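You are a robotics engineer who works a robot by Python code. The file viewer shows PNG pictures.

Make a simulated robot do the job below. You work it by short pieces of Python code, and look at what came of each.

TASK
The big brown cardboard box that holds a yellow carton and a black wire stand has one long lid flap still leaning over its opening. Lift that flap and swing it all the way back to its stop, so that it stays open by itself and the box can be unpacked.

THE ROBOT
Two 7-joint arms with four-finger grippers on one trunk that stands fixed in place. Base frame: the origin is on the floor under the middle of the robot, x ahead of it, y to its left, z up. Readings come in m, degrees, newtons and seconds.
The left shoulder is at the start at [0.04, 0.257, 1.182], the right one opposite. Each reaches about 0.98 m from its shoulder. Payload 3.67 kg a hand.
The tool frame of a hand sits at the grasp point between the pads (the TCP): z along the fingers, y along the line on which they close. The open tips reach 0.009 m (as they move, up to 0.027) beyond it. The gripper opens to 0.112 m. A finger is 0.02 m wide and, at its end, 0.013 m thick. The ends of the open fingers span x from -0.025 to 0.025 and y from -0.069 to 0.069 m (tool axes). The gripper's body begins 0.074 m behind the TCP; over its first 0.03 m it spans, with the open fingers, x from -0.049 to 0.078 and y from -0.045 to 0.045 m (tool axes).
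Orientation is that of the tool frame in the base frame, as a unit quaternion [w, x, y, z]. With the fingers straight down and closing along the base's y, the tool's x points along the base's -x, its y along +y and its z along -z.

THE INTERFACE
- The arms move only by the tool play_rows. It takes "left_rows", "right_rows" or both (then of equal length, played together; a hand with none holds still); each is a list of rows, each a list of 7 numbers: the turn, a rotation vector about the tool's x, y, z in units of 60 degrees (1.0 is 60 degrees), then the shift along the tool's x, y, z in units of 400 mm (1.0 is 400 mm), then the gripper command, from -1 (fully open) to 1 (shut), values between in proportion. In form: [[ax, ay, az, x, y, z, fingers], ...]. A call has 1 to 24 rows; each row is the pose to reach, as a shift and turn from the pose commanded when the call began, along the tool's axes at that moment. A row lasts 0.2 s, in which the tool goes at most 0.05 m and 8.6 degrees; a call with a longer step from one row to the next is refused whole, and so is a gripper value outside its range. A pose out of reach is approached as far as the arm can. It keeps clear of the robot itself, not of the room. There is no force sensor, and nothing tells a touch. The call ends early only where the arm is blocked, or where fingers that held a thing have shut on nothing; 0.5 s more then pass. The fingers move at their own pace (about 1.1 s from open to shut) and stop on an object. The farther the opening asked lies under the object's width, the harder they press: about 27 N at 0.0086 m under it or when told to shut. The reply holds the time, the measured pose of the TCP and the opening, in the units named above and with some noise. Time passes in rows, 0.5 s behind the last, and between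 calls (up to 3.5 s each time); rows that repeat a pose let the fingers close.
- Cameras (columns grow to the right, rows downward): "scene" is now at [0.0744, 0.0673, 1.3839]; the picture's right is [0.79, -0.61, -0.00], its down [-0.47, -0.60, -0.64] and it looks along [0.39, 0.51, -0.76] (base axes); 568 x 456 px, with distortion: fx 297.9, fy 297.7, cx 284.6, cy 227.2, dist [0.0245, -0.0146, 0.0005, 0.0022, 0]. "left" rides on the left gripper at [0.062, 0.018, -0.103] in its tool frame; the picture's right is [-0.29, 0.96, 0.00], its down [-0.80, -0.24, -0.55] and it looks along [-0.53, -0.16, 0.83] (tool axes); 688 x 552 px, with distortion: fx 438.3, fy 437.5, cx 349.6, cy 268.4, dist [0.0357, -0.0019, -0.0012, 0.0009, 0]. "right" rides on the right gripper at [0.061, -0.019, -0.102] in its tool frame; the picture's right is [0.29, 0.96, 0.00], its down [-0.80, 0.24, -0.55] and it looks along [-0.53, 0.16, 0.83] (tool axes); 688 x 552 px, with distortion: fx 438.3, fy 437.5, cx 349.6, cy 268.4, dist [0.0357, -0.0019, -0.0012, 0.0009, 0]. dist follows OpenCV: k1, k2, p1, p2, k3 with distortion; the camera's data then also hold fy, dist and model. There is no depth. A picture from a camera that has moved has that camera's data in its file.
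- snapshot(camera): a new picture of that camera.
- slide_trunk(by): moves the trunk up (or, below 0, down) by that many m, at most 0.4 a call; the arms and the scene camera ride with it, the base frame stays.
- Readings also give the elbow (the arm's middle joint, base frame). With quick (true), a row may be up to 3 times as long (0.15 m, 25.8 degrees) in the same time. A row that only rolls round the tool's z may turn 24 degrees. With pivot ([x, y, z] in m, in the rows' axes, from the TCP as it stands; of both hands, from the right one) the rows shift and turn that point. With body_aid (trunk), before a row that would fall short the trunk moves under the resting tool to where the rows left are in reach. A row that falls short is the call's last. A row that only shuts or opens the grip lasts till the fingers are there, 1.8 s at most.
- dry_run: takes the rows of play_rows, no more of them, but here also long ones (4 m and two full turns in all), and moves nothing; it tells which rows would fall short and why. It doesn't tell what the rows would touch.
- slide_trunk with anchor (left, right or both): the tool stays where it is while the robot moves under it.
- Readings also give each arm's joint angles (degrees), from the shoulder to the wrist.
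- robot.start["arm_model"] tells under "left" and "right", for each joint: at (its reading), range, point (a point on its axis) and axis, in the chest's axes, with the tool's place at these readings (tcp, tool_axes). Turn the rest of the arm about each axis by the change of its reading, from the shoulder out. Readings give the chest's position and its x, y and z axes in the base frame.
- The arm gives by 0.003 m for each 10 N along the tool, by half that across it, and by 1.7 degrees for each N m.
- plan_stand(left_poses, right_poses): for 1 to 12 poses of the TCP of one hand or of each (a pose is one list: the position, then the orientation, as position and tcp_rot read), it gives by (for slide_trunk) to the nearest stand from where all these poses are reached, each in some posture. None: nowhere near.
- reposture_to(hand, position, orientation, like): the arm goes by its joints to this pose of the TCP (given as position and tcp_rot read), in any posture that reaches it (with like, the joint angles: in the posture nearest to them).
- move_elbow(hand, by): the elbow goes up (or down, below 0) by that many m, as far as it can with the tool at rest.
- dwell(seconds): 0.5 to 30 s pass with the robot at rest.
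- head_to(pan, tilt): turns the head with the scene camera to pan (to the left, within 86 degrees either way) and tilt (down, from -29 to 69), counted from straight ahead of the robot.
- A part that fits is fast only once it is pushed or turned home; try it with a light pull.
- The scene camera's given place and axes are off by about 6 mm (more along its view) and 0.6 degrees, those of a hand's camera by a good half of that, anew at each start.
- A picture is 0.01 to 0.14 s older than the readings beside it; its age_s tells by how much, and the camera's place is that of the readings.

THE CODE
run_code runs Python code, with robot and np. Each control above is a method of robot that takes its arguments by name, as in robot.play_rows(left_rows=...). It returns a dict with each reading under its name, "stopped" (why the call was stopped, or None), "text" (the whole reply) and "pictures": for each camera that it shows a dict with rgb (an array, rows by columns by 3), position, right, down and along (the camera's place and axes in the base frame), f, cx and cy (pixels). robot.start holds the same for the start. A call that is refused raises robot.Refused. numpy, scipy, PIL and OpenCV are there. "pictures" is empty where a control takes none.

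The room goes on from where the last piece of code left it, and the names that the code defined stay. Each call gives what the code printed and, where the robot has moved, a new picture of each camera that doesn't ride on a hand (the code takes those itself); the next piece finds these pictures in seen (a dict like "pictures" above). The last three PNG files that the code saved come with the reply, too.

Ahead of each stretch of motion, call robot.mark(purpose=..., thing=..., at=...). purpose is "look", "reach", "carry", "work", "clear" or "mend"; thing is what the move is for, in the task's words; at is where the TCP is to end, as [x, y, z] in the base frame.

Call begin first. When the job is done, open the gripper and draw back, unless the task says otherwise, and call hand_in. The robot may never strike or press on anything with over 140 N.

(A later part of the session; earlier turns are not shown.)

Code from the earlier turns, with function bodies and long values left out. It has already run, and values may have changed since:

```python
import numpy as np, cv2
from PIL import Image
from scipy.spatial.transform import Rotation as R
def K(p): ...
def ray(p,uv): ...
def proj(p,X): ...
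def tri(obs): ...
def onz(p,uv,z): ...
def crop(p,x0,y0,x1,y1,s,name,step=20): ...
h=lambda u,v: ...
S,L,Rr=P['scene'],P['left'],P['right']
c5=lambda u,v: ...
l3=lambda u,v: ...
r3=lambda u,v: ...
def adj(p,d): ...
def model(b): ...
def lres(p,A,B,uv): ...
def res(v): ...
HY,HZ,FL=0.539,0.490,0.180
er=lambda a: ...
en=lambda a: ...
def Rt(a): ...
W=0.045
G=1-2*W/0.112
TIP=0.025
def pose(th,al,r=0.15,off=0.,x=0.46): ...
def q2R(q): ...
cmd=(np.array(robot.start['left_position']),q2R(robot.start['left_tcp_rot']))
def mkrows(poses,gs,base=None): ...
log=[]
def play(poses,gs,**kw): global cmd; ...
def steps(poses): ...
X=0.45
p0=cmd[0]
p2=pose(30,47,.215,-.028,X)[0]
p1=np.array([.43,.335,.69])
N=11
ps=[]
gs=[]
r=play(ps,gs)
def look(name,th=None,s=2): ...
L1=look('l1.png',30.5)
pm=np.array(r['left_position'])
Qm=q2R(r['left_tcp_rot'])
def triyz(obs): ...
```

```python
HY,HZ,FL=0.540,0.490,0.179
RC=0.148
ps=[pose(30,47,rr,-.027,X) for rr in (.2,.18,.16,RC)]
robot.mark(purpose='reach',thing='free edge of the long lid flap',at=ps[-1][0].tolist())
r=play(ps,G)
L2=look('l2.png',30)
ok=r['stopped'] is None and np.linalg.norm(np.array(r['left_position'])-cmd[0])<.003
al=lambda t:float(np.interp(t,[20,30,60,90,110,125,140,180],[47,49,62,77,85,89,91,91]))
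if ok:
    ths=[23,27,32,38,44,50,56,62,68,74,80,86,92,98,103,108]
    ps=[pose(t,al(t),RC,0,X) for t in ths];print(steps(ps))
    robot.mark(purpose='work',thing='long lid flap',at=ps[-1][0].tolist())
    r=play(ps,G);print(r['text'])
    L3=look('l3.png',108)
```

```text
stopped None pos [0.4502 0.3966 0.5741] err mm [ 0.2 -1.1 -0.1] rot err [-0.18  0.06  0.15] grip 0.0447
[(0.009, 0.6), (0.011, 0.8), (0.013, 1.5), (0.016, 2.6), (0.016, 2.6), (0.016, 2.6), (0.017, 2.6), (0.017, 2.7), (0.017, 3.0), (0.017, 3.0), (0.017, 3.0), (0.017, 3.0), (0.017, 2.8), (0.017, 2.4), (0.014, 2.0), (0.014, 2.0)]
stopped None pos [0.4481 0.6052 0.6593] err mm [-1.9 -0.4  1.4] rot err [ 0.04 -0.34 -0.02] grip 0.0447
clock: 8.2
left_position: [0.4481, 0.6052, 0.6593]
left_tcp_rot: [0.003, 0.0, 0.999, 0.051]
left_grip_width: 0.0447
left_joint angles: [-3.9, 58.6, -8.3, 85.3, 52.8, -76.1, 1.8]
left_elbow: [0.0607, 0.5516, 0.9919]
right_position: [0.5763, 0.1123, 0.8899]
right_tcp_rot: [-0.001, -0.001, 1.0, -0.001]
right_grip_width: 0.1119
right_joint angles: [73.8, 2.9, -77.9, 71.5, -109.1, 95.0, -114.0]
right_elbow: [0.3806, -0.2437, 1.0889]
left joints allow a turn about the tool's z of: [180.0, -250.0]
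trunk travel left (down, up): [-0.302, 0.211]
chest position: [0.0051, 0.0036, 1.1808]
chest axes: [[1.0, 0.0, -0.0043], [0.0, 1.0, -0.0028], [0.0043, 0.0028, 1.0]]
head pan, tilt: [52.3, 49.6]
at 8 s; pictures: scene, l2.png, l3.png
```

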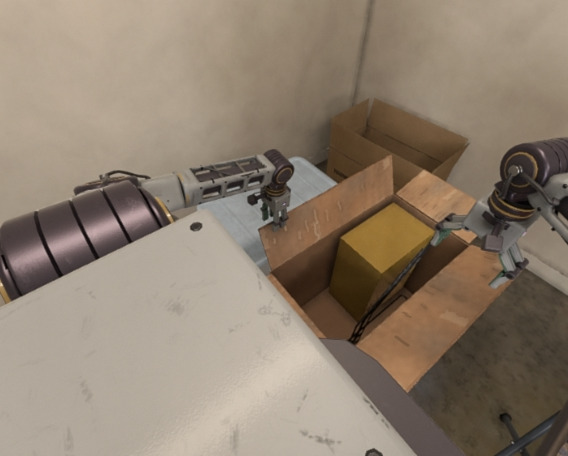

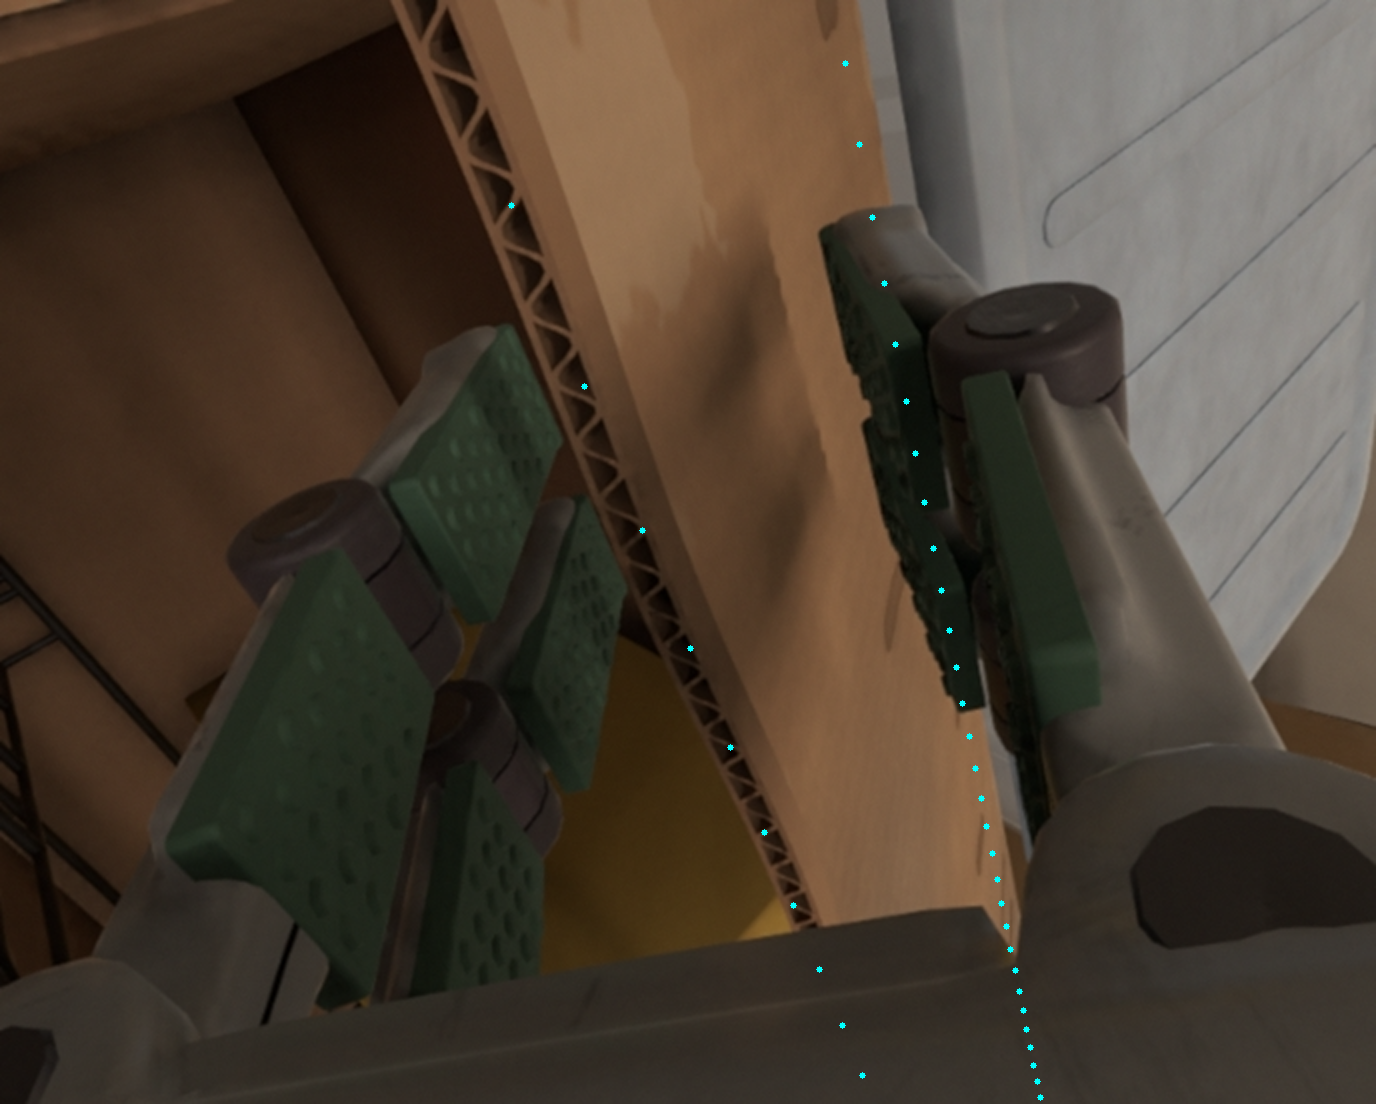

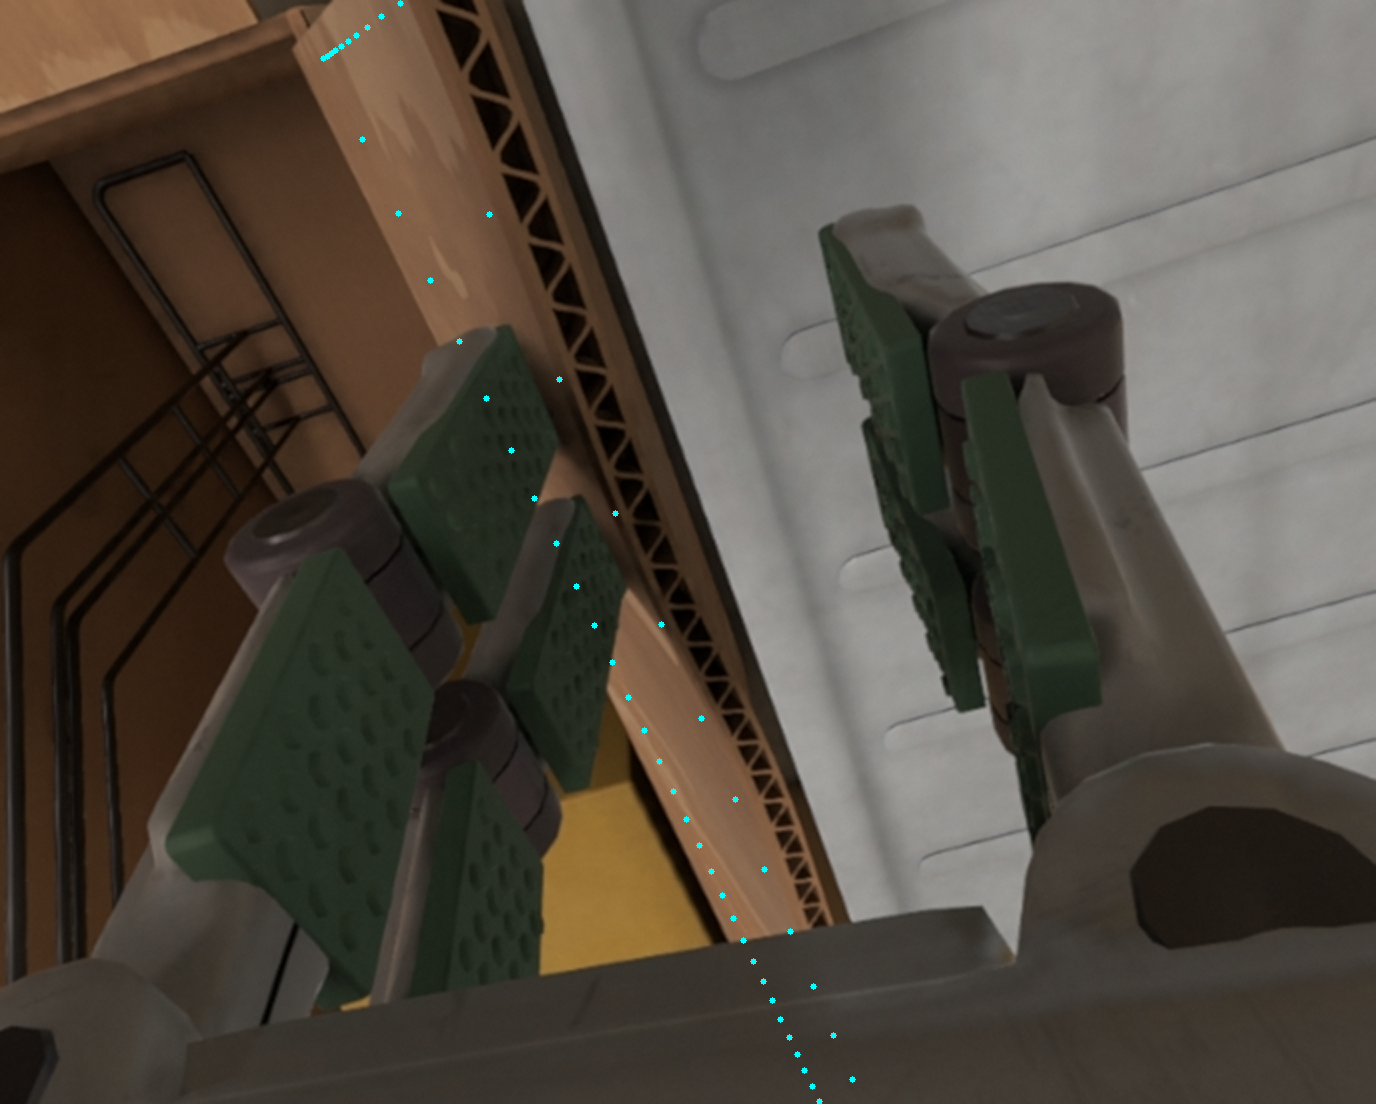

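```python
gray=lambda p:cv2.GaussianBlur(cv2.cvtColor(p['rgb'],cv2.COLOR_RGB2GRAY),(3,3),0)
feat={'rflap_near':(407,388),'rflap_mark':(402,340),'carton':(380,273),'farflap':(423,171),'inner':(356,338),'bg_box':(374,100),'bg_box2':(466,140),'bg_foot':(505,417),'tub':(297,158)}
def boxmove(ref=S):
    p=robot.snapshot(camera='scene')['pictures']['scene']
    a=np.float32(list(feat.values()))[:,None]
    b,st,_=cv2.calcOpticalFlowPyrLK(gray(ref),gray(p),a,None,winSize=(17,17),maxLevel=1)
    d=(b-a)[:,0];bg=d[5:8].mean(0);d=d-bg
    print('  box px',{k:x.round(1).astype(float).round(1).tolist() for k,x in zip(feat,d)})
    return float(np.median(np.linalg.norm(d[:5],axis=1))),p
print(boxmove()[0])
TH=108
def swing(to,n=2):
    global TH,r
    ps=[pose(t,al(t),RC,0,X) for t in np.linspace(TH,to,n+1)[1:]]
    robot.mark(purpose='work',thing='long lid flap',at=ps[-1][0].tolist())
    r=play(ps,G);TH=to
    lag=-(np.array(r['left_position'])-cmd[0])@en(to)
    m,p=boxmove();print('th',to,'lag mm',round(lag*1000,1),'box',round(m,2))
    return r['stopped'] is not None or lag>.0022 or m>.6 or abs(r['left_grip_width']-.0447)>.0008
for t in (120,128,136,143,150):
    if swing(t):print('resistance');break
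L4=look('l4.png',TH)
```

```text
box px {'rflap_near': [0.0, 0.3], 'rflap_mark': [-0.2, 0.4], 'carton': [-0.1, 0.2], 'farflap': [0.0, -0.0], 'inner': [-0.2, 0.2], 'bg_box': [0.0, -0.2], 'bg_box2': [0.1, 0.1], 'bg_foot': [-0.1, 0.1], 'tub': [-0.7, -0.2]}
0.23927386105060577
stopped None pos [0.4484 0.6328 0.6456] err mm [-1.6 -2.7  1.5] rot err [-0.16 -0.23 -0.  ] grip 0.0447
  box px {'rflap_near': [0.2, 0.3], 'rflap_mark': [-0.2, 0.3], 'carton': [-0.1, 0.1], 'farflap': [0.0, -0.0], 'inner': [-0.1, 0.2], 'bg_box': [0.1, -0.2], 'bg_box2': [-0.0, 0.1], 'bg_foot': [-0.0, 0.1], 'tub': [-0.0, -0.0]}
th 120 lag mm 3.1 box 0.22
resistance
at 9 s; pictures: scene, l4.png
```

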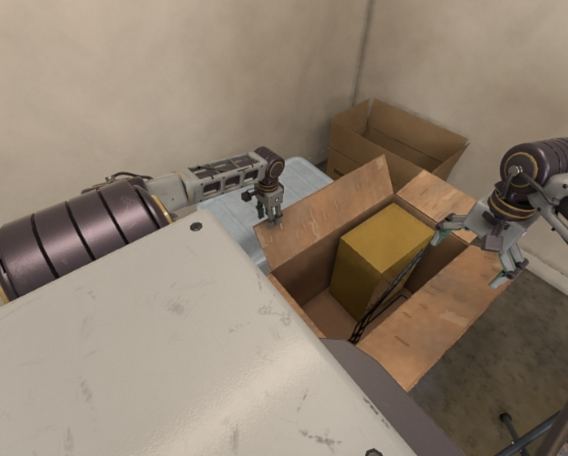

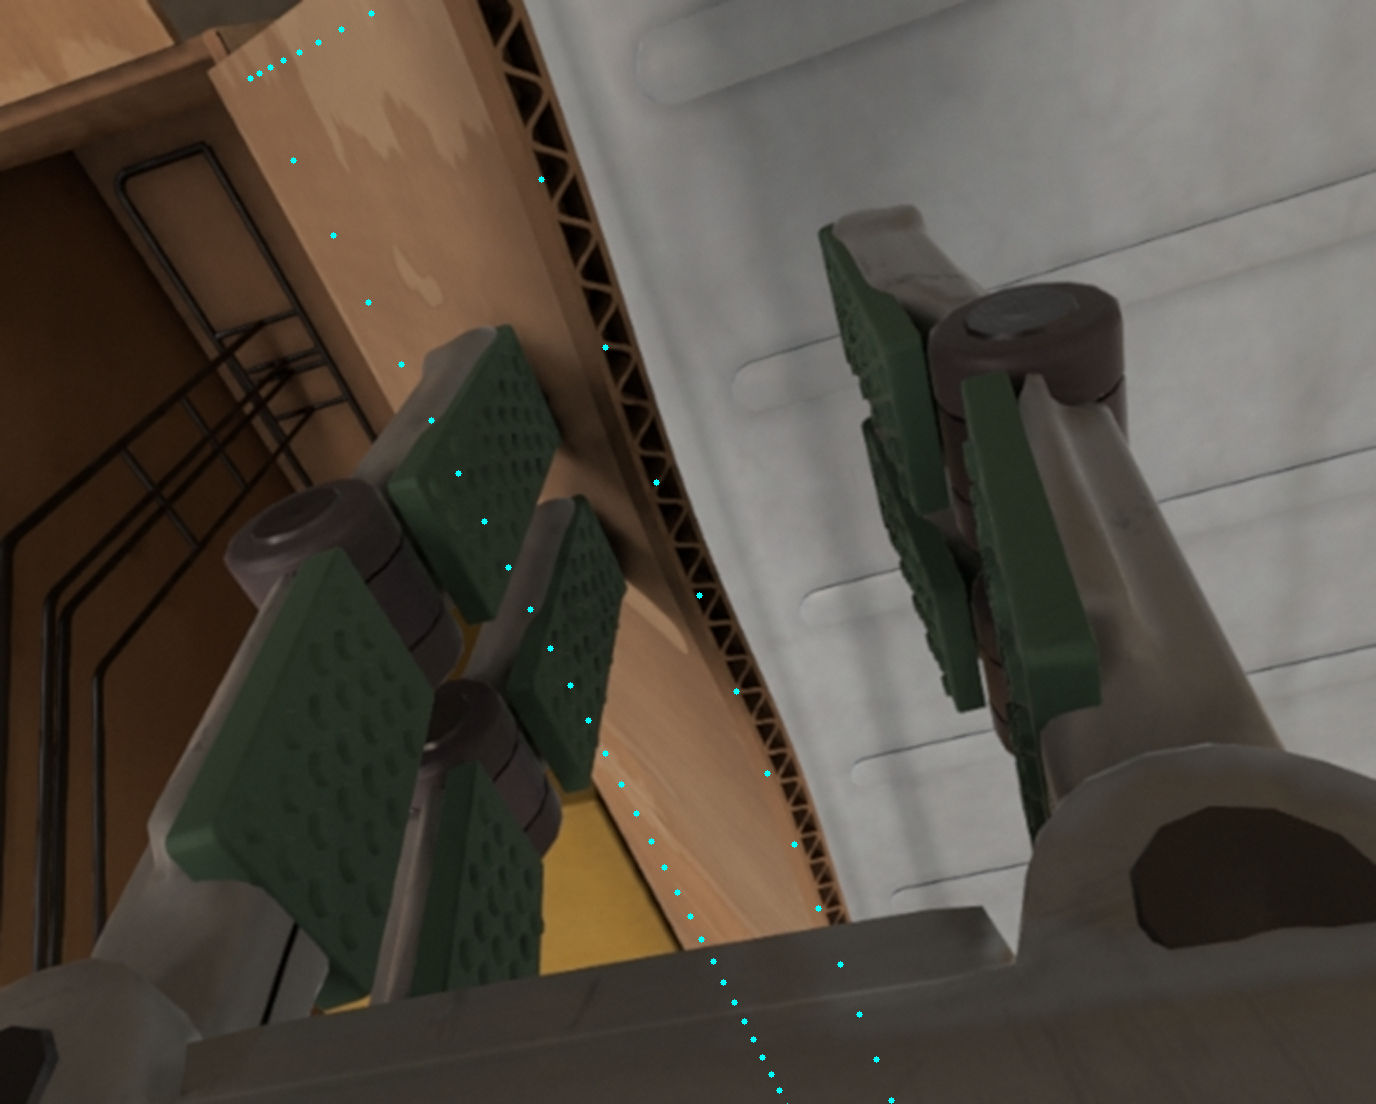

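```python
p=robot.snapshot(camera='left')['pictures']['left'];print(L4['position'],p['position'],L4['along'],p['along'])
print(r['text'])
swing(125);print(r['text'])
L5=look('l5.png',TH)
```

```text
[0.3886 0.6483 0.7478] [0.3886 0.6483 0.7478] [ 0.534  -0.1286 -0.8356] [ 0.534  -0.1286 -0.8356]
clock: 9.1
left_position: [0.4484, 0.6328, 0.6456]
left_tcp_rot: [0.002, 0.0, 1.0, 0.019]
left_grip_width: 0.0447
left_joint angles: [-1.1, 57.3, -8.0, 77.1, 56.8, -74.6, -6.2]
left_elbow: [0.0681, 0.5491, 0.9902]
right_position: [0.5762, 0.1123, 0.89]
right_tcp_rot: [-0.001, -0.001, 1.0, -0.001]
right_grip_width: 0.1119
right_joint angles: [73.8, 2.9, -77.9, 71.5, -109.1, 95.0, -113.9]
right_elbow: [0.3805, -0.2442, 1.0907]
left joints allow a turn about the tool's z of: [170.0, -250.0]
trunk travel left (down, up): [-0.302, 0.211]
chest position: [0.0051, 0.0037, 1.1808]
chest axes: [[1.0, 0.0, -0.0043], [0.0, 1.0, -0.0029], [0.0043, 0.0029, 1.0]]
head pan, tilt: [52.3, 49.6]
stopped None pos [0.4496 0.6457 0.6378] err mm [-0.4 -1.2  1.2] rot err [-0.08  0.    0.  ] grip 0.0447
  box px {'rflap_near': [0.2, 0.4], 'rflap_mark': [-0.2, 0.4], 'carton': [-0.1, 0.2], 'farflap': [-0.1, 0.0], 'inner': [-0.2, 0.2], 'bg_box': [0.1, -0.2], 'bg_box2': [0.1, 0.1], 'bg_foot': [-0.1, 0.1], 'tub': [-0.1, 0.0]}
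th 125 lag mm 1.7 box 0.26
clock: 10.0
left_position: [0.4496, 0.6457, 0.6378]
left_tcp_rot: [0.0, 0.0, 1.0, 0.008]
left_grip_width: 0.0447
left_joint angles: [0.8, 56.5, -8.4, 73.2, 57.8, -74.4, -9.4]
left_elbow: [0.0701, 0.5483, 0.9847]
right_position: [0.5763, 0.1123, 0.89]
right_tcp_rot: [-0.001, -0.001, 1.0, -0.001]
right_grip_width: 0.1119
right_joint angles: [73.8, 2.9, -77.9, 71.5, -109.1, 95.0, -113.9]
right_elbow: [0.382, -0.2426, 1.0893]
left joints allow a turn about the tool's z of: [160.0, -250.0]
trunk travel left (down, up): [-0.302, 0.211]
chest position: [0.0052, 0.0036, 1.1808]
chest axes: [[1.0, 0.0, -0.0043], [0.0, 1.0, -0.0028], [0.0043, 0.0028, 1.0]]
head pan, tilt: [52.3, 49.6]
at 10 s; pictures: scene, l5.png
```

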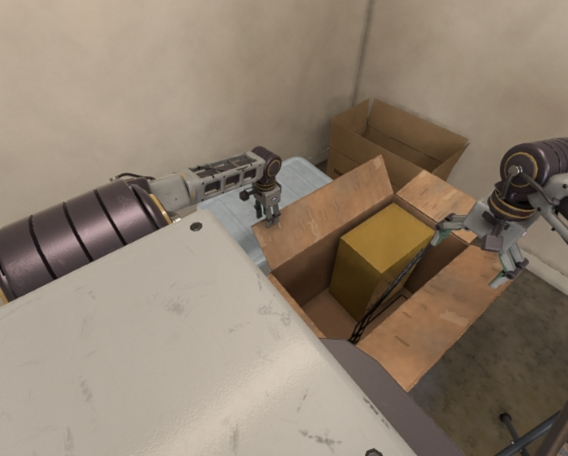

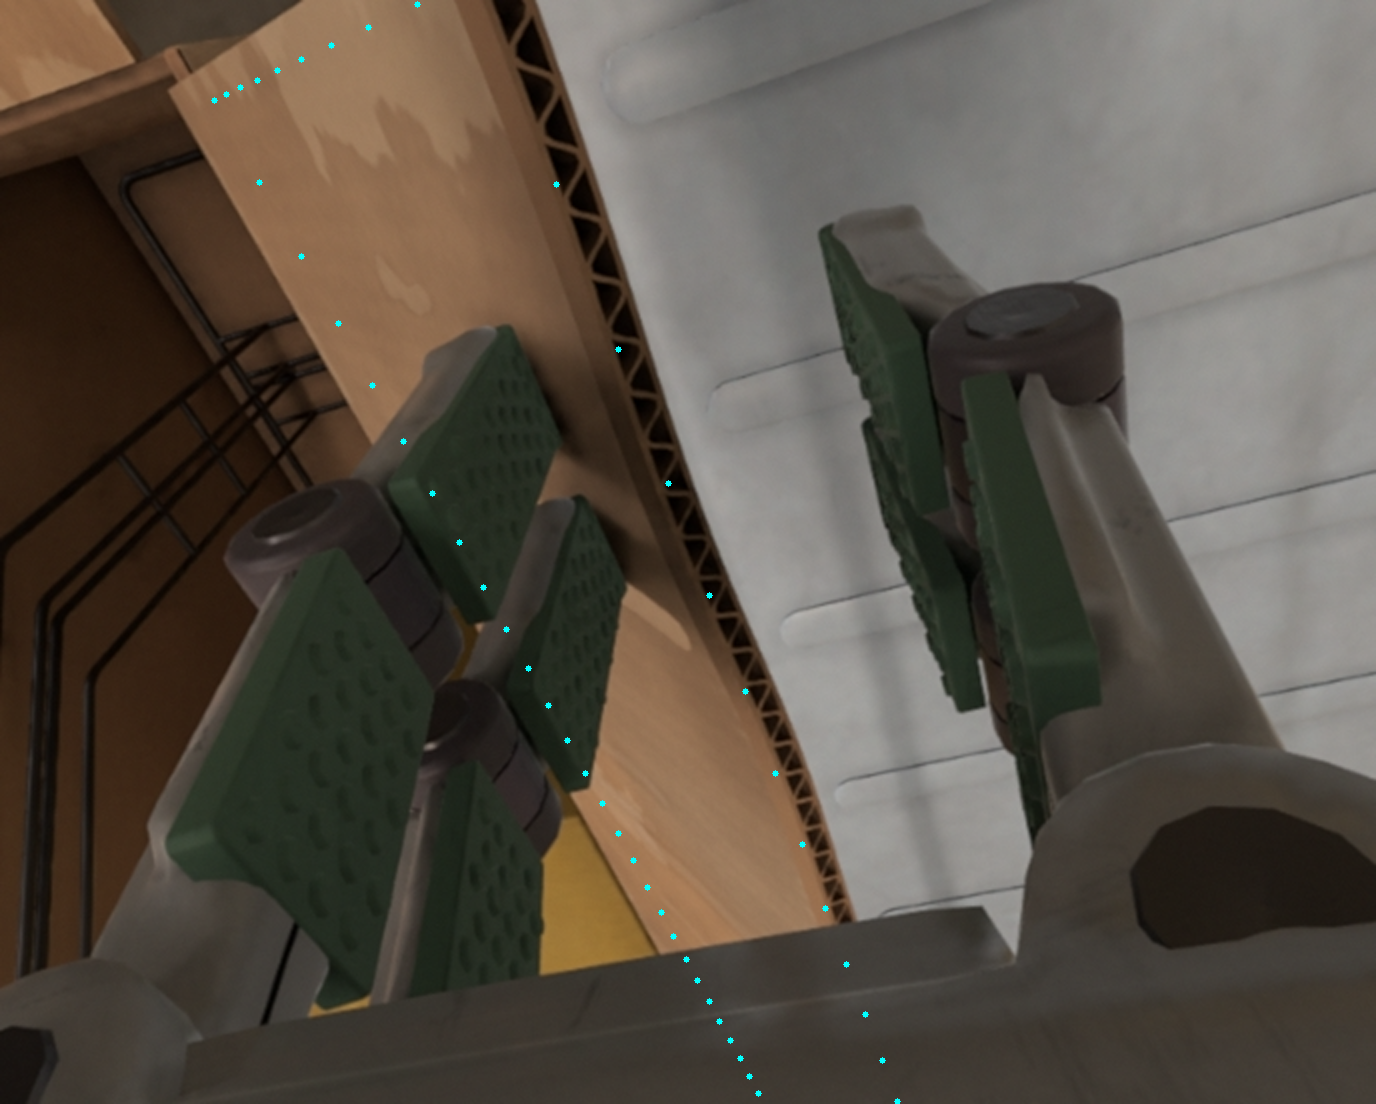

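```python
def swing(to,n=2):
    global TH,r
    ps=[pose(t,al(t),RC,0,X) for t in np.linspace(TH,to,n+1)[1:]]
    robot.mark(purpose='work',thing='long lid flap',at=ps[-1][0].tolist())
    r=play(ps,G);TH=to
    lag=-(np.array(r['left_position'])-cmd[0])@en(to)
    m,p=boxmove();print('th',to,'lag mm',round(lag*1000,1),'box',round(m,2))
    hist[to]=(p,robot.snapshot(camera='left')['pictures']['left'])
    return r['stopped'] is not None or lag>.0036 or m>.6 or abs(r['left_grip_width']-.0447)>.0008
hist={}
for t in (133,141,148,154):
    if swing(t):print('resistance');break
L6=look('l6.png',TH)
```

```text
stopped None pos [0.4493 0.6643 0.6237] err mm [-0.7  0.8  0.5] rot err [-0.05  0.    0.  ] grip 0.0447
  box px {'rflap_near': [0.3, 0.4], 'rflap_mark': [-0.2, 0.4], 'carton': [-0.1, 0.1], 'farflap': [-0.0, -0.0], 'inner': [-0.2, 0.2], 'bg_box': [0.0, -0.1], 'bg_box2': [0.1, 0.0], 'bg_foot': [-0.1, 0.1], 'tub': [-0.1, 0.0]}
th 133 lag mm -0.3 box 0.25
stopped None pos [0.4475 0.6782 0.6086] err mm [-2.5  0.2  0.9] rot err [ 0.31  0.11 -0.  ] grip 0.0447
  box px {'rflap_near': [0.2, 0.4], 'rflap_mark': [-0.2, 0.3], 'carton': [-0.1, 0.1], 'farflap': [-0.1, 0.0], 'inner': [-0.1, 0.2], 'bg_box': [0.1, -0.2], 'bg_box2': [0.0, 0.1], 'bg_foot': [-0.1, 0.1], 'tub': [-0.1, 0.0]}
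th 141 lag mm 0.5 box 0.21
stopped None pos [0.4499 0.6862 0.593 ] err mm [-0.1 -2.2 -0. ] rot err [ 0.31  0.11 -0.  ] grip 0.0447
  box px {'rflap_near': [0.1, 0.3], 'rflap_mark': [-0.1, 0.4], 'carton': [-0.1, 0.1], 'farflap': [-0.0, -0.0], 'inner': [-0.2, 0.2], 'bg_box': [0.1, -0.1], 'bg_box2': [0.1, 0.0], 'bg_foot': [-0.1, 0.1], 'tub': [-0.1, -0.0]}
th 148 lag mm 1.2 box 0.24
stopped None pos [0.4504 0.6948 0.58  ] err mm [ 0.4 -1.2  0.5] rot err [ 0.2   0.11 -0.  ] grip 0.0447
  box px {'rflap_near': [0.1, 0.3], 'rflap_mark': [-0.2, 0.4], 'carton': [-0.1, 0.1], 'farflap': [-0.1, -0.0], 'inner': [-0.2, 0.2], 'bg_box': [0.1, -0.2], 'bg_box2': [0.0, 0.1], 'bg_foot': [-0.1, 0.1], 'tub': [-0.2, -0.0]}
th 154 lag mm 1.0 box 0.28
at 14 s; pictures: scene, l6.png
```

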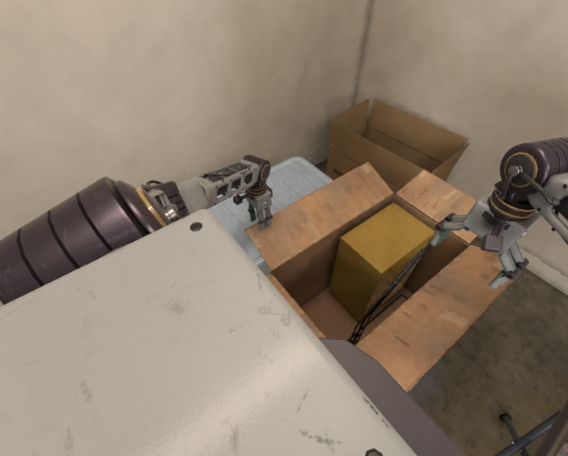

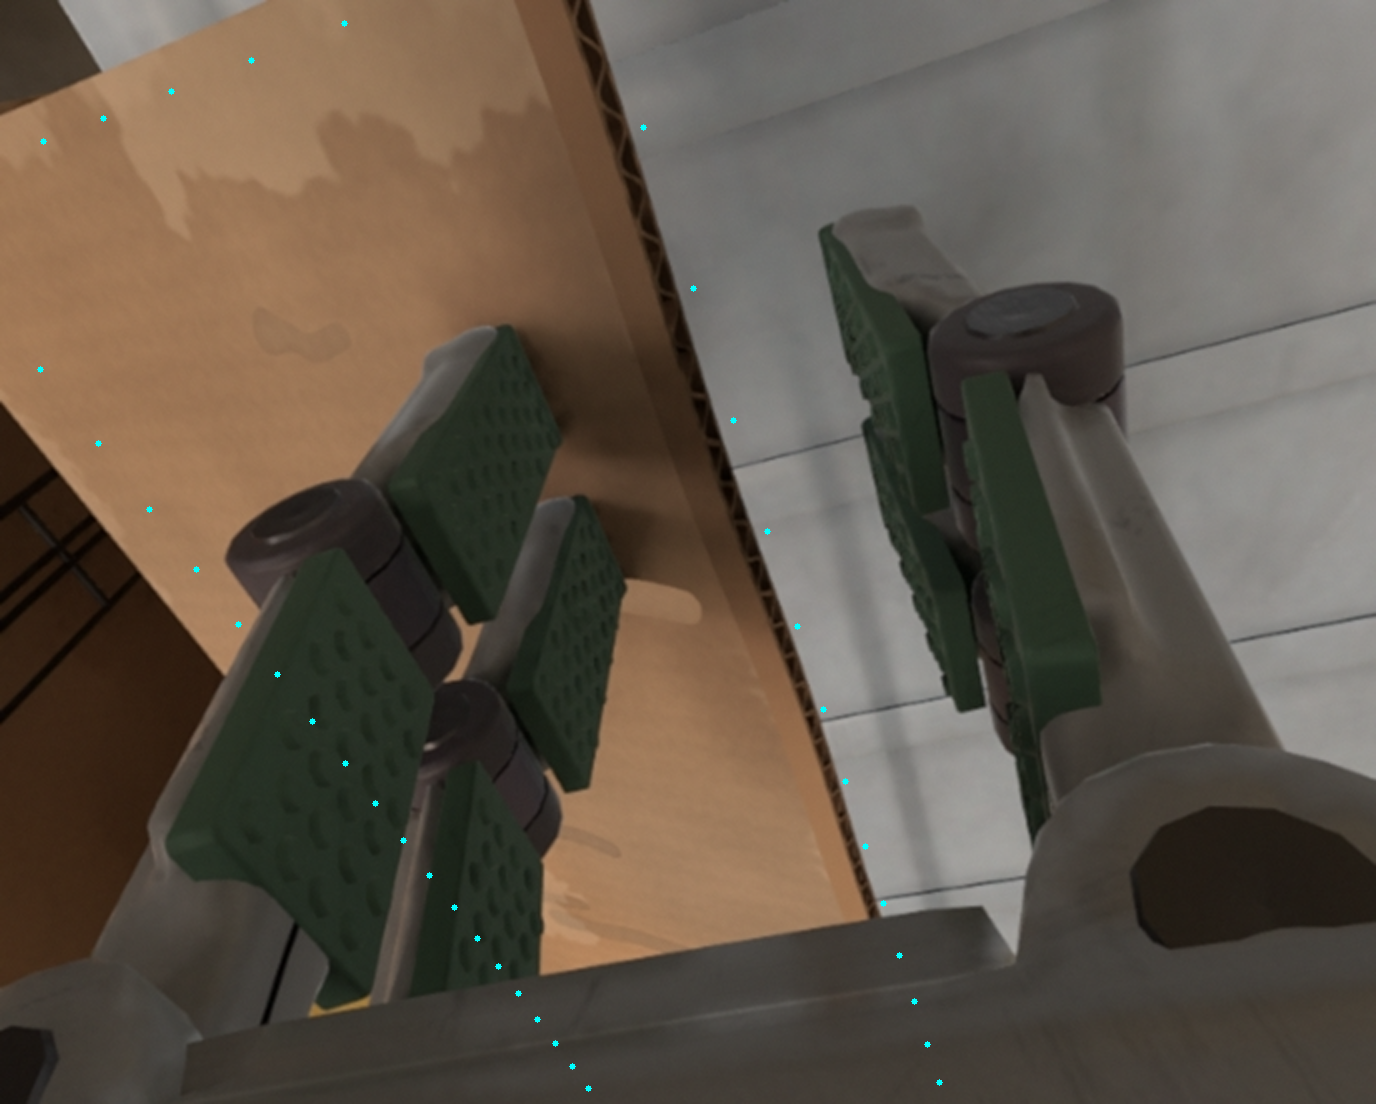

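```python
print('tub groove',tri([(L3,h(838,578)),(L5,h(780,628)),(L,h(1132,580))]),tri([(L3,h(885,738)),(L5,h(836,797)),(L,h(1132,580))]))
for t in (160,165,170):
    if swing(t):print('resistance');break
print(r['text'])
L7=look('l7.png',TH)
```

```text
tub groove (array([0.5907, 0.6355, 0.4952]), [0.0015, 0.001, 0.0006]) (array([0.5701, 0.6307, 0.5704]), [0.0198, 0.021, 0.0369])
stopped None pos [0.4495 0.7006 0.5657] err mm [-0.5 -1.4  0.5] rot err [0.2  0.12 0.11] grip 0.0447
  box px {'rflap_near': [0.1, 0.3], 'rflap_mark': [-0.1, 0.4], 'carton': [-0.1, 0.1], 'farflap': [-0.0, -0.0], 'inner': [-0.1, 0.2], 'bg_box': [0.1, -0.1], 'bg_box2': [0.0, 0.0], 'bg_foot': [-0.1, 0.1], 'tub': [-0.2, -0.0]}
th 160 lag mm 0.9 box 0.22
stopped None pos [0.4494 0.7057 0.5533] err mm [-0.6 -0.2  0.4] rot err [0.2 0.  0. ] grip 0.0447
  box px {'rflap_near': [0.2, 0.3], 'rflap_mark': [-0.1, 0.4], 'carton': [-0.1, 0.1], 'farflap': [-0.0, 0.0], 'inner': [-0.1, 0.2], 'bg_box': [-0.1, -0.2], 'bg_box2': [0.1, 0.1], 'bg_foot': [-0.0, 0.1], 'tub': [-0.1, 0.0]}
th 165 lag mm 0.4 box 0.2
stopped None pos [0.4499 0.7084 0.5414] err mm [-0.1 -0.3  1.1] rot err [-0.03  0.12  0.11] grip 0.0447
  box px {'rflap_near': [0.1, 0.4], 'rflap_mark': [-0.3, 0.4], 'carton': [-0.2, 0.2], 'farflap': [-0.1, -0.0], 'inner': [-0.2, 0.2], 'bg_box': [0.0, -0.1], 'bg_box2': [0.1, -0.1], 'bg_foot': [-0.1, 0.2], 'tub': [-0.2, 0.0]}
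th 170 lag mm 1.1 box 0.31
clock: 17.1
left_position: [0.4499, 0.7084, 0.5414]
left_tcp_rot: [-0.001, -0.001, 1.0, -0.009]
left_grip_width: 0.0447
left_joint angles: [21.8, 45.0, -14.8, 34.4, 54.9, -64.7, -32.7]
left_elbow: [0.1639, 0.5001, 0.9579]
right_position: [0.5765, 0.1122, 0.8898]
right_tcp_rot: [-0.001, -0.001, 1.0, -0.001]
right_grip_width: 0.1119
right_joint angles: [73.8, 2.9, -77.9, 71.5, -109.1, 95.0, -113.9]
right_elbow: [0.3825, -0.2435, 1.0923]
left joints allow a turn about the tool's z of: [140.0, -210.0]
trunk travel left (down, up): [-0.302, 0.211]
chest position: [0.0054, 0.0035, 1.1813]
chest axes: [[1.0, 0.0, -0.0047], [0.0, 1.0, -0.0028], [0.0047, 0.0028, 1.0]]
head pan, tilt: [52.3, 49.6]
at 17 s; pictures: scene, l7.png
```

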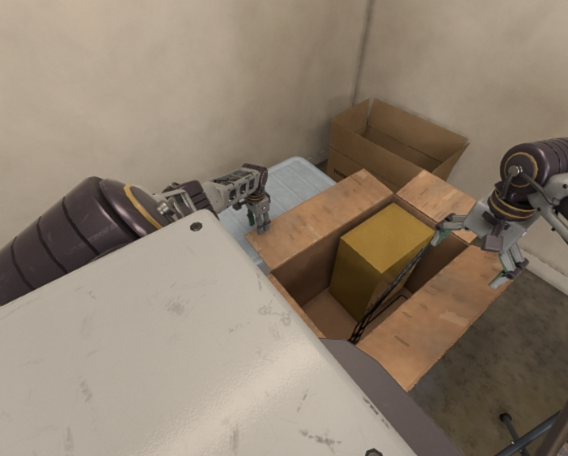

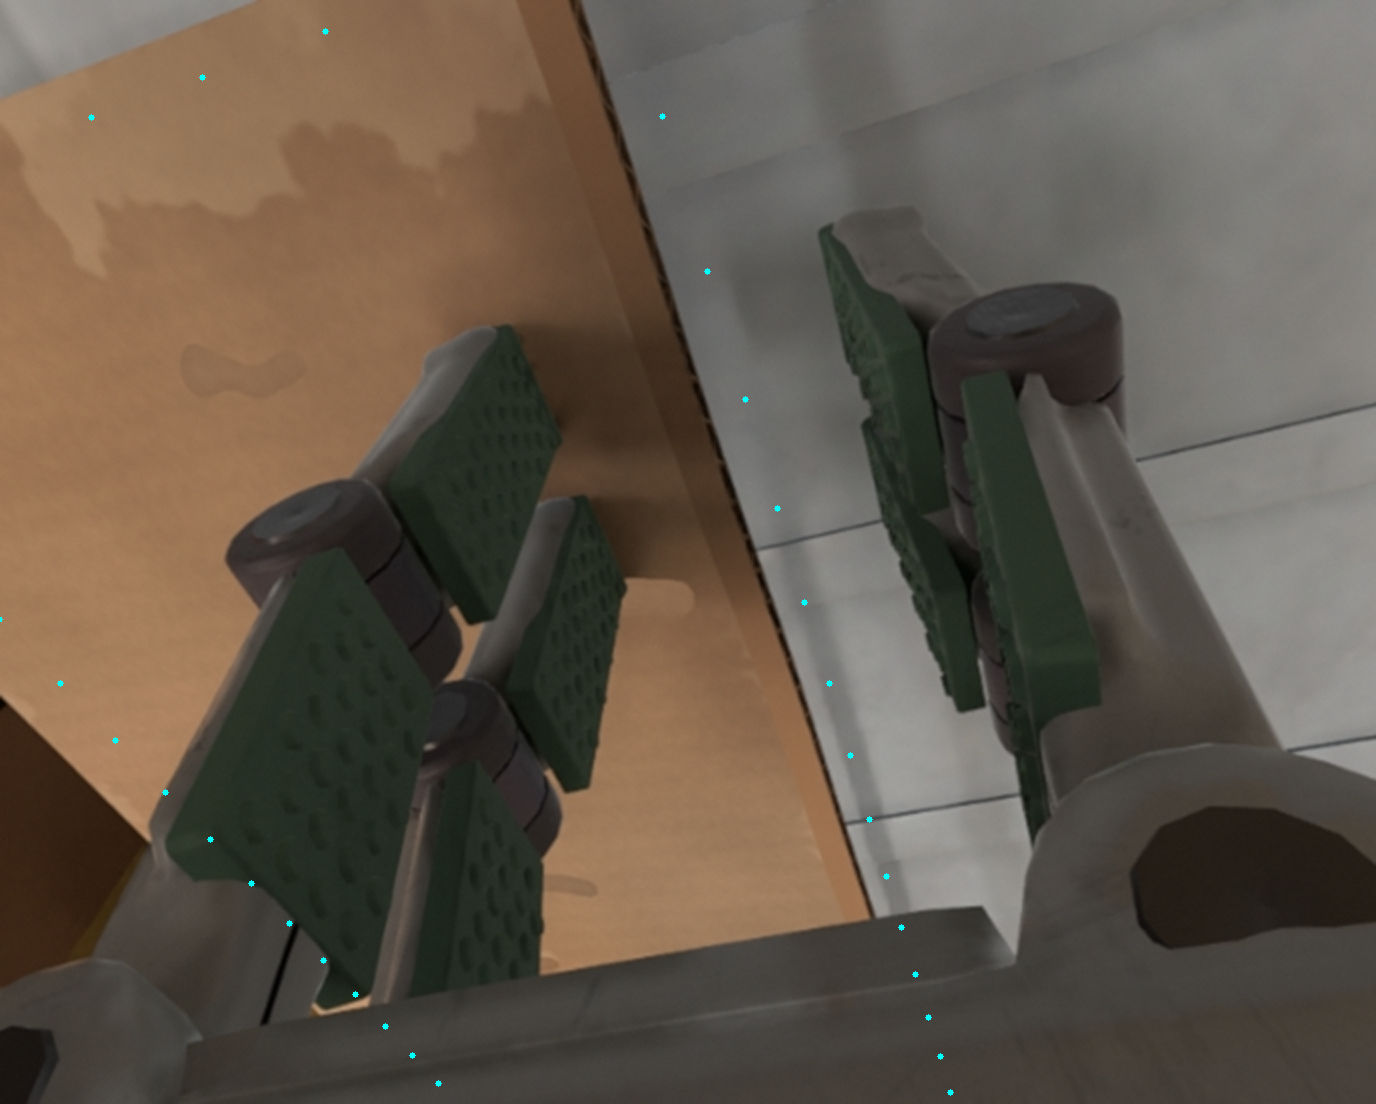

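```python
print('hinge corner',tri([(L3,h(293,46)),(L4,h(209,72)),(L5,h(168,92))]))
print('inner hinge line',triyz([(L6,h(2,403)),(L6,h(222,675)),(L7,h(2,697)),(L7,h(148,843)),(L5,h(168,92)),(L5,h(372,442))]))
print('groove A',tri([(L3,h(780,355)),(L4,h(732,388)),(L5,h(709,408))]))
print('groove B',tri([(L3,h(838,578)),(L4,h(800,609)),(L5,h(780,628))]))
def trixz(obs):
    A=[];b=[]
    for p,uv in obs:
        o,d=ray(p,uv);n=np.array([-d[2],d[0]]);n/=np.linalg.norm(n);A.append(n);b.append(n@o[[0,2]])
    x=np.linalg.lstsq(np.array(A),np.array(b),rcond=None)[0];return x.round(4),(np.array(A)@x-b).round(4)
print('groove line',trixz([(L7,h(760,549)),(L7,h(1140,460)),(L6,h(736,467)),(L6,h(1130,366)),(L5,h(840,350)),(L3,h(835,320))]))
# finger bend
fp=np.float32([h(400,485),h(505,332),h(580,502),h(515,690),h(825,235),h(965,705)])[:,None]
for k,p in [(108,L3),(120,L4),(125,L5)]+[(k,v[1]) for k,v in hist.items()]:
    out=[]
    for (x0,y0,x1,y1) in [(215,200,255,260),(272,280,298,350)]:
        a=gray(hist[141][1]).astype(np.float32);b=gray(p).astype(np.float32)
        a=a-cv2.GaussianBlur(a,(0,0),4);b=b-cv2.GaussianBlur(b,(0,0),4)
        Wm=np.float32([[1,0,x0],[0,1,y0]])
        try:
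            cc,Wm=cv2.findTransformECC(a[y0:y1,x0:x1],b,Wm,cv2.MOTION_TRANSLATION);out.append((round(float(Wm[0,2]-x0),2),round(float(Wm[1,2]-y0),2),round(cc,2)))
        except Exception as e:out.append(None)
    print(k,out)
for c,rr in log:print(rr['chest position'],rr['chest axes'][2],rr['left_joint angles'])
ims=[cv2.resize(hist[k][0]['rgb'][150:300,220:440],None,fx=3,fy=3,interpolation=cv2.INTER_CUBIC) for k in (154,160,165,170)]
Image.fromarray(np.vstack([np.hstack(ims[:2]),np.hstack(ims[2:])])).save('cmp.png')
R1=robot.snapshot(camera='right')['pictures']['right'];crop(R1,0,0,688,552,2,'r1.png',50)
```

```text
hinge corner (array([0.3802, 0.5391, 0.5069]), [0.0002, 0.0005, 0.0002])
inner hinge line (array([0.5349, 0.4991]), array([ 0.0004,  0.0011, -0.0008, -0.0003, -0.0002, -0.0004]))
groove A (array([0.5015, 0.6352, 0.4905]), [0.0004, 0.0008, 0.0004])
groove B (array([0.5979, 0.635 , 0.4867]), [0.0008, 0.0004, 0.0011])
groove line (array([0.5004, 0.4782]), array([ 0.0001,  0.0002, -0.0003, -0.0004,  0.0004, -0.    ]))
108 [(0.06, 0.2, 0.87), (-0.06, -0.1, 0.91)]
120 [(0.17, 0.2, 0.89), (-0.03, -0.0, 0.93)]
125 [(0.17, 0.14, 0.91), (-0.07, 0.09, 0.95)]
133 [(0.16, 0.19, 0.96), (-0.18, 0.07, 0.95)]
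141 [(0.02, 0.04, 1.0), (-0.08, 0.03, 0.98)]
148 [(0.03, 0.14, 0.96), (-0.12, 0.08, 0.96)]
154 [(0.15, 0.02, 0.94), (-0.13, 0.02, 0.95)]
160 [(0.2, -0.0, 0.92), (-0.06, -0.17, 0.95)]
165 [(-0.01, 0.03, 0.92), (-0.15, -0.12, 0.93)]
170 [(0.17, -0.02, 0.91), (-0.14, -0.13, 0.93)]
[0.005, 0.0029, 1.1813] [0.0044, 0.0013, 1.0] [13.0, 30.0, -45.2, 89.4, -2.9, -105.6, 37.2]
[0.005, 0.0032, 1.1813] [0.0044, 0.0016, 1.0] [11.6, 33.2, -43.1, 84.2, -1.7, -97.4, 36.1]
[0.0051, 0.0036, 1.1808] [0.0043, 0.0028, 1.0] [-3.9, 58.6, -8.3, 85.3, 52.8, -76.1, 1.8]
[0.0051, 0.0037, 1.1808] [0.0043, 0.0029, 1.0] [-1.1, 57.3, -8.0, 77.1, 56.8, -74.6, -6.2]
[0.0052, 0.0036, 1.1808] [0.0043, 0.0028, 1.0] [0.8, 56.5, -8.4, 73.2, 57.8, -74.4, -9.4]
[0.0052, 0.0036, 1.1808] [0.0043, 0.0028, 1.0] [3.6, 55.1, -9.2, 67.4, 58.4, -73.4, -13.8]
[0.0051, 0.0036, 1.1808] [0.0042, 0.0028, 1.0] [6.9, 53.4, -10.2, 61.2, 58.4, -72.2, -18.2]
[0.0052, 0.0036, 1.1808] [0.0043, 0.0028, 1.0] [9.8, 51.8, -11.4, 56.0, 57.7, -70.8, -21.1]
[0.0054, 0.0037, 1.1808] [0.0045, 0.0029, 1.0] [12.6, 50.2, -12.3, 51.0, 57.0, -69.4, -24.0]
[0.0054, 0.0037, 1.1808] [0.0045, 0.0028, 1.0] [15.3, 48.5, -13.2, 45.8, 56.3, -67.8, -26.8]
[0.0054, 0.0036, 1.1808] [0.0045, 0.0028, 1.0] [18.2, 46.9, -14.0, 40.8, 55.5, -66.3, -29.3]
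[0.0054, 0.0035, 1.1813] [0.0047, 0.0028, 1.0] [21.8, 45.0, -14.8, 34.4, 54.9, -64.7, -32.7]
at 17 s; pictures: cmp.png, r1.png
```

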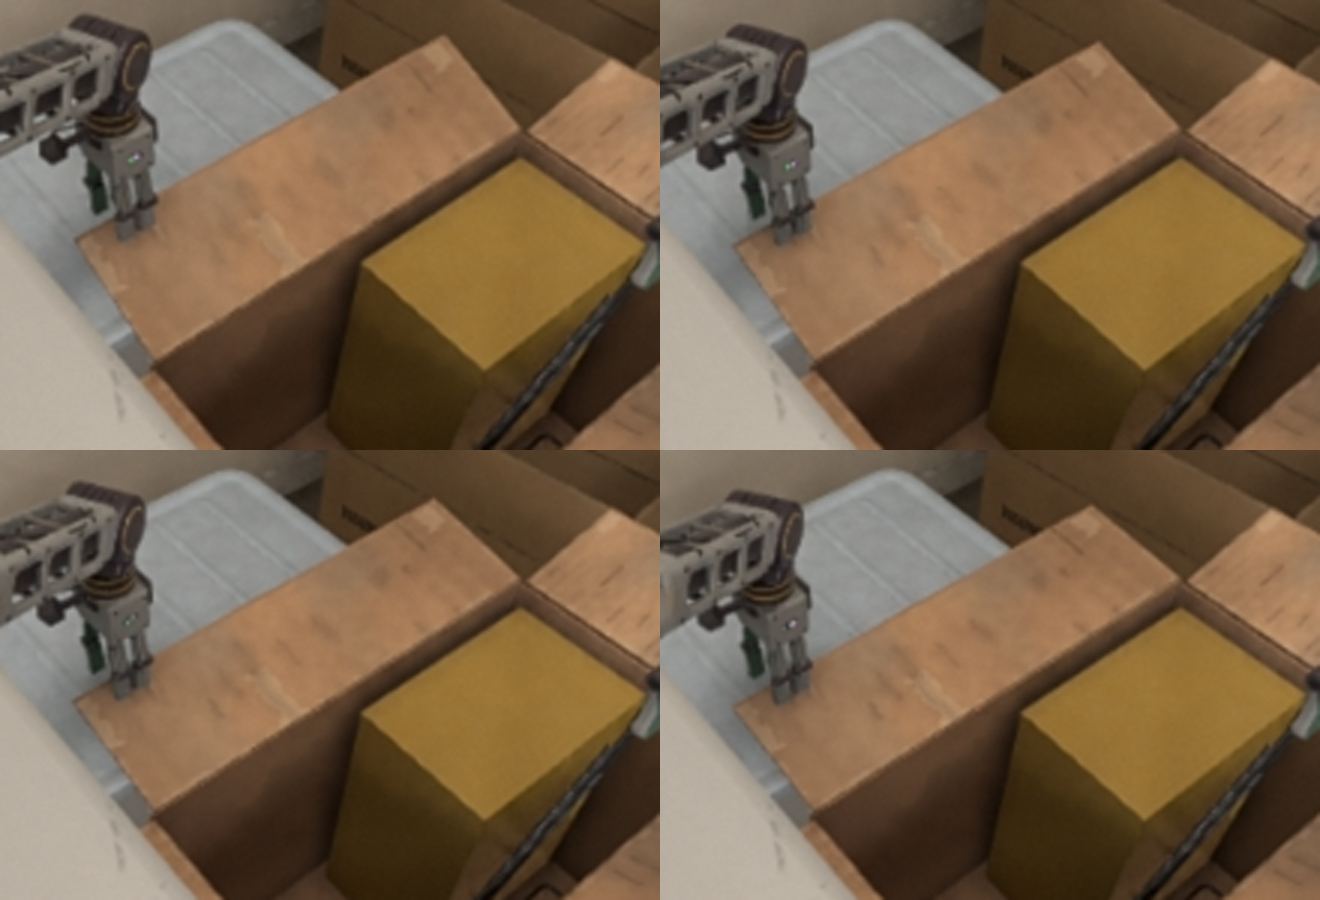

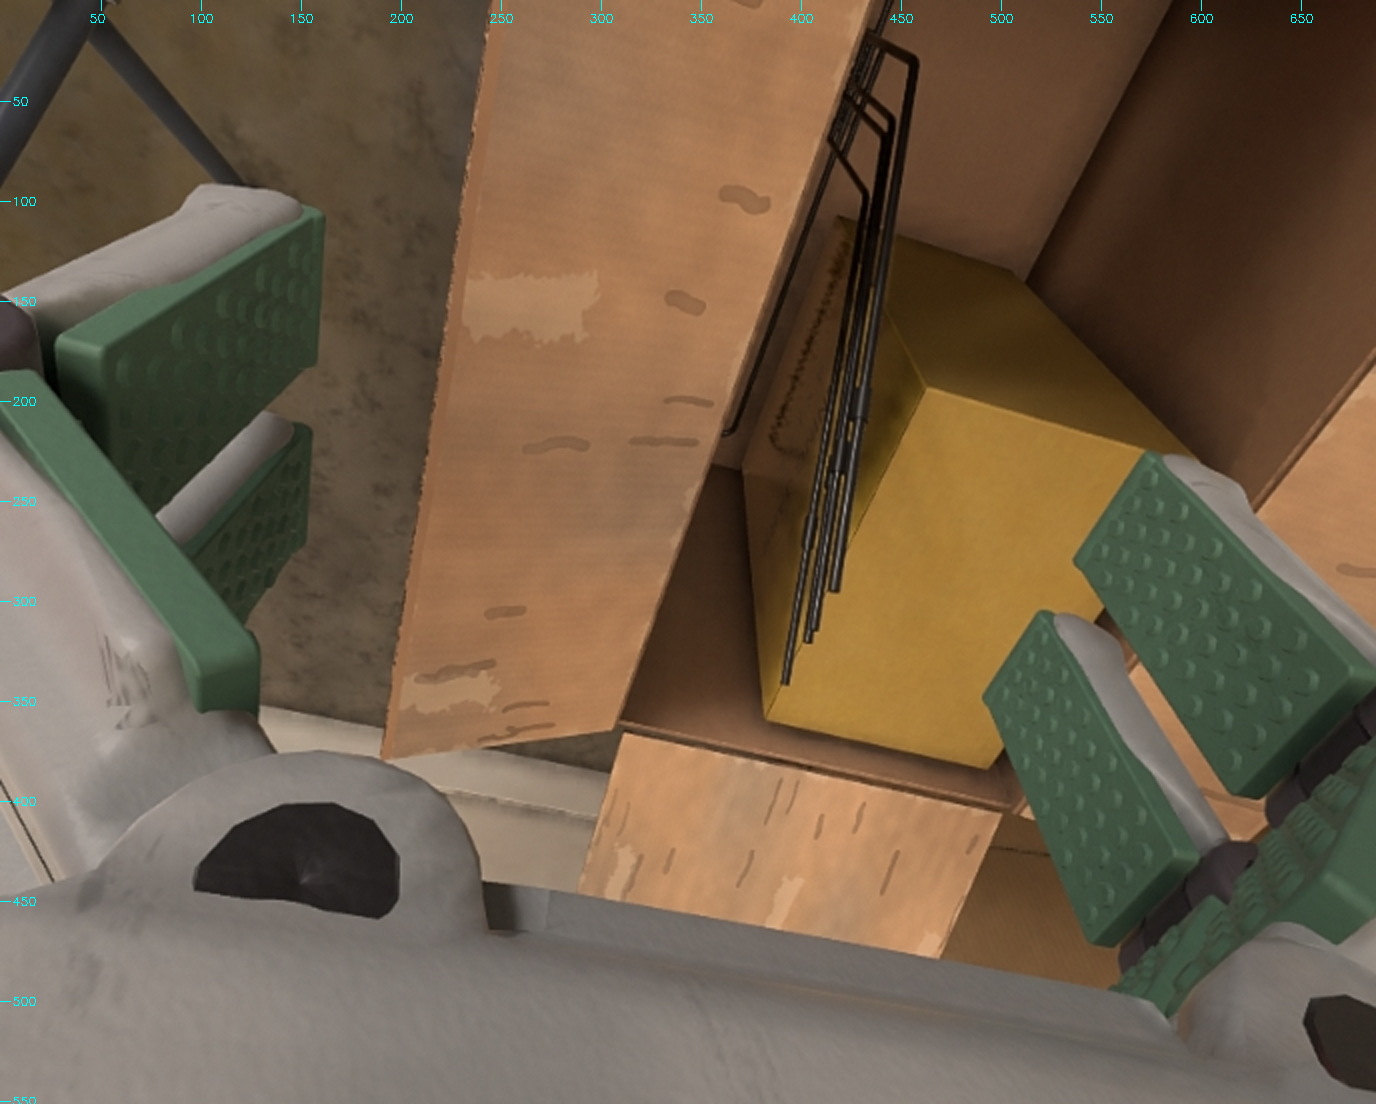

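```python
p0=cmd[0].copy()
ps=[(p0+[0,0,-.005],Rt(90.5)),(p0+[0,0,-.010],Rt(90))]
print(robot.dry_run(left_rows=mkrows(ps,G))['text'])
robot.mark(purpose='work',thing='long lid flap',at=ps[-1][0].tolist())
r=play(ps,G);print(r['text']);m,S8=boxmove()
L8=look('l8.png')
R2=robot.snapshot(camera='right')['pictures']['right']
rf={'rflap mark':h(744,198),'rflap mark2':h(684,301),'rflap far':h(505,611),'carton':h(926,388),'farflap':h(790,890),'bg leg':h(92,35),'bg skirting':h(375,722),'bg2':h(240,180)}
def rflow(A,B):
    a=np.float32(list(rf.values()))[:,None]
    b,st,_=cv2.calcOpticalFlowPyrLK(gray(A),gray(B),a,None,winSize=(25,25),maxLevel=1)
    print({k:x.astype(float).round(2).tolist() for k,x in zip(rf,(b-a)[:,0])})
rflow(Rr,R1);rflow(R1,R2)
```

```text
every row is in reach
stopped None pos [0.4485 0.7081 0.5316] err mm [-1.5 -0.6  1.3] rot err [ 0.11  0.   -0.11] grip 0.0447
clock: 17.9
left_position: [0.4485, 0.7081, 0.5316]
left_tcp_rot: [0.0, 0.001, 1.0, 0.001]
left_grip_width: 0.0447
left_joint angles: [22.5, 44.0, -15.4, 32.5, 53.9, -62.7, -32.9]
left_elbow: [0.1667, 0.4938, 0.9548]
right_position: [0.5765, 0.1121, 0.8899]
right_tcp_rot: [-0.001, -0.001, 1.0, -0.001]
right_grip_width: 0.1119
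right_joint angles: [73.8, 2.9, -77.9, 71.5, -109.1, 95.0, -113.9]
right_elbow: [0.3825, -0.2435, 1.0923]
left joints allow a turn about the tool's z of: [140.0, -210.0]
trunk travel left (down, up): [-0.302, 0.211]
chest position: [0.0054, 0.0034, 1.1813]
chest axes: [[1.0, 0.0, -0.0047], [-0.0001, 1.0, -0.0027], [0.0047, 0.0027, 1.0]]
head pan, tilt: [52.3, 49.6]
  box px {'rflap_near': [0.1, 0.4], 'rflap_mark': [-0.2, 0.5], 'carton': [-0.2, 0.2], 'farflap': [-0.1, 0.0], 'inner': [-0.2, 0.3], 'bg_box': [0.0, -0.1], 'bg_box2': [0.1, -0.1], 'bg_foot': [-0.1, 0.2], 'tub': [-0.2, 0.0]}
{'rflap mark': [0.06, 0.22], 'rflap mark2': [0.17, 0.18], 'rflap far': [-0.14, 0.28], 'carton': [0.25, 0.39], 'farflap': [0.31, 0.68], 'bg leg': [0.59, 0.27], 'bg skirting': [0.14, 0.27], 'bg2': [0.02, -0.12]}
{'rflap mark': [-0.21, -0.03], 'rflap mark2': [-0.1, -0.02], 'rflap far': [-0.15, 0.07], 'carton': [-0.11, -0.09], 'farflap': [-0.01, 0.06], 'bg leg': [-0.08, 0.03], 'bg skirting': [-0.1, 0.05], 'bg2': [-0.21, -0.07]}
at 18 s; pictures: scene, l8.png
```

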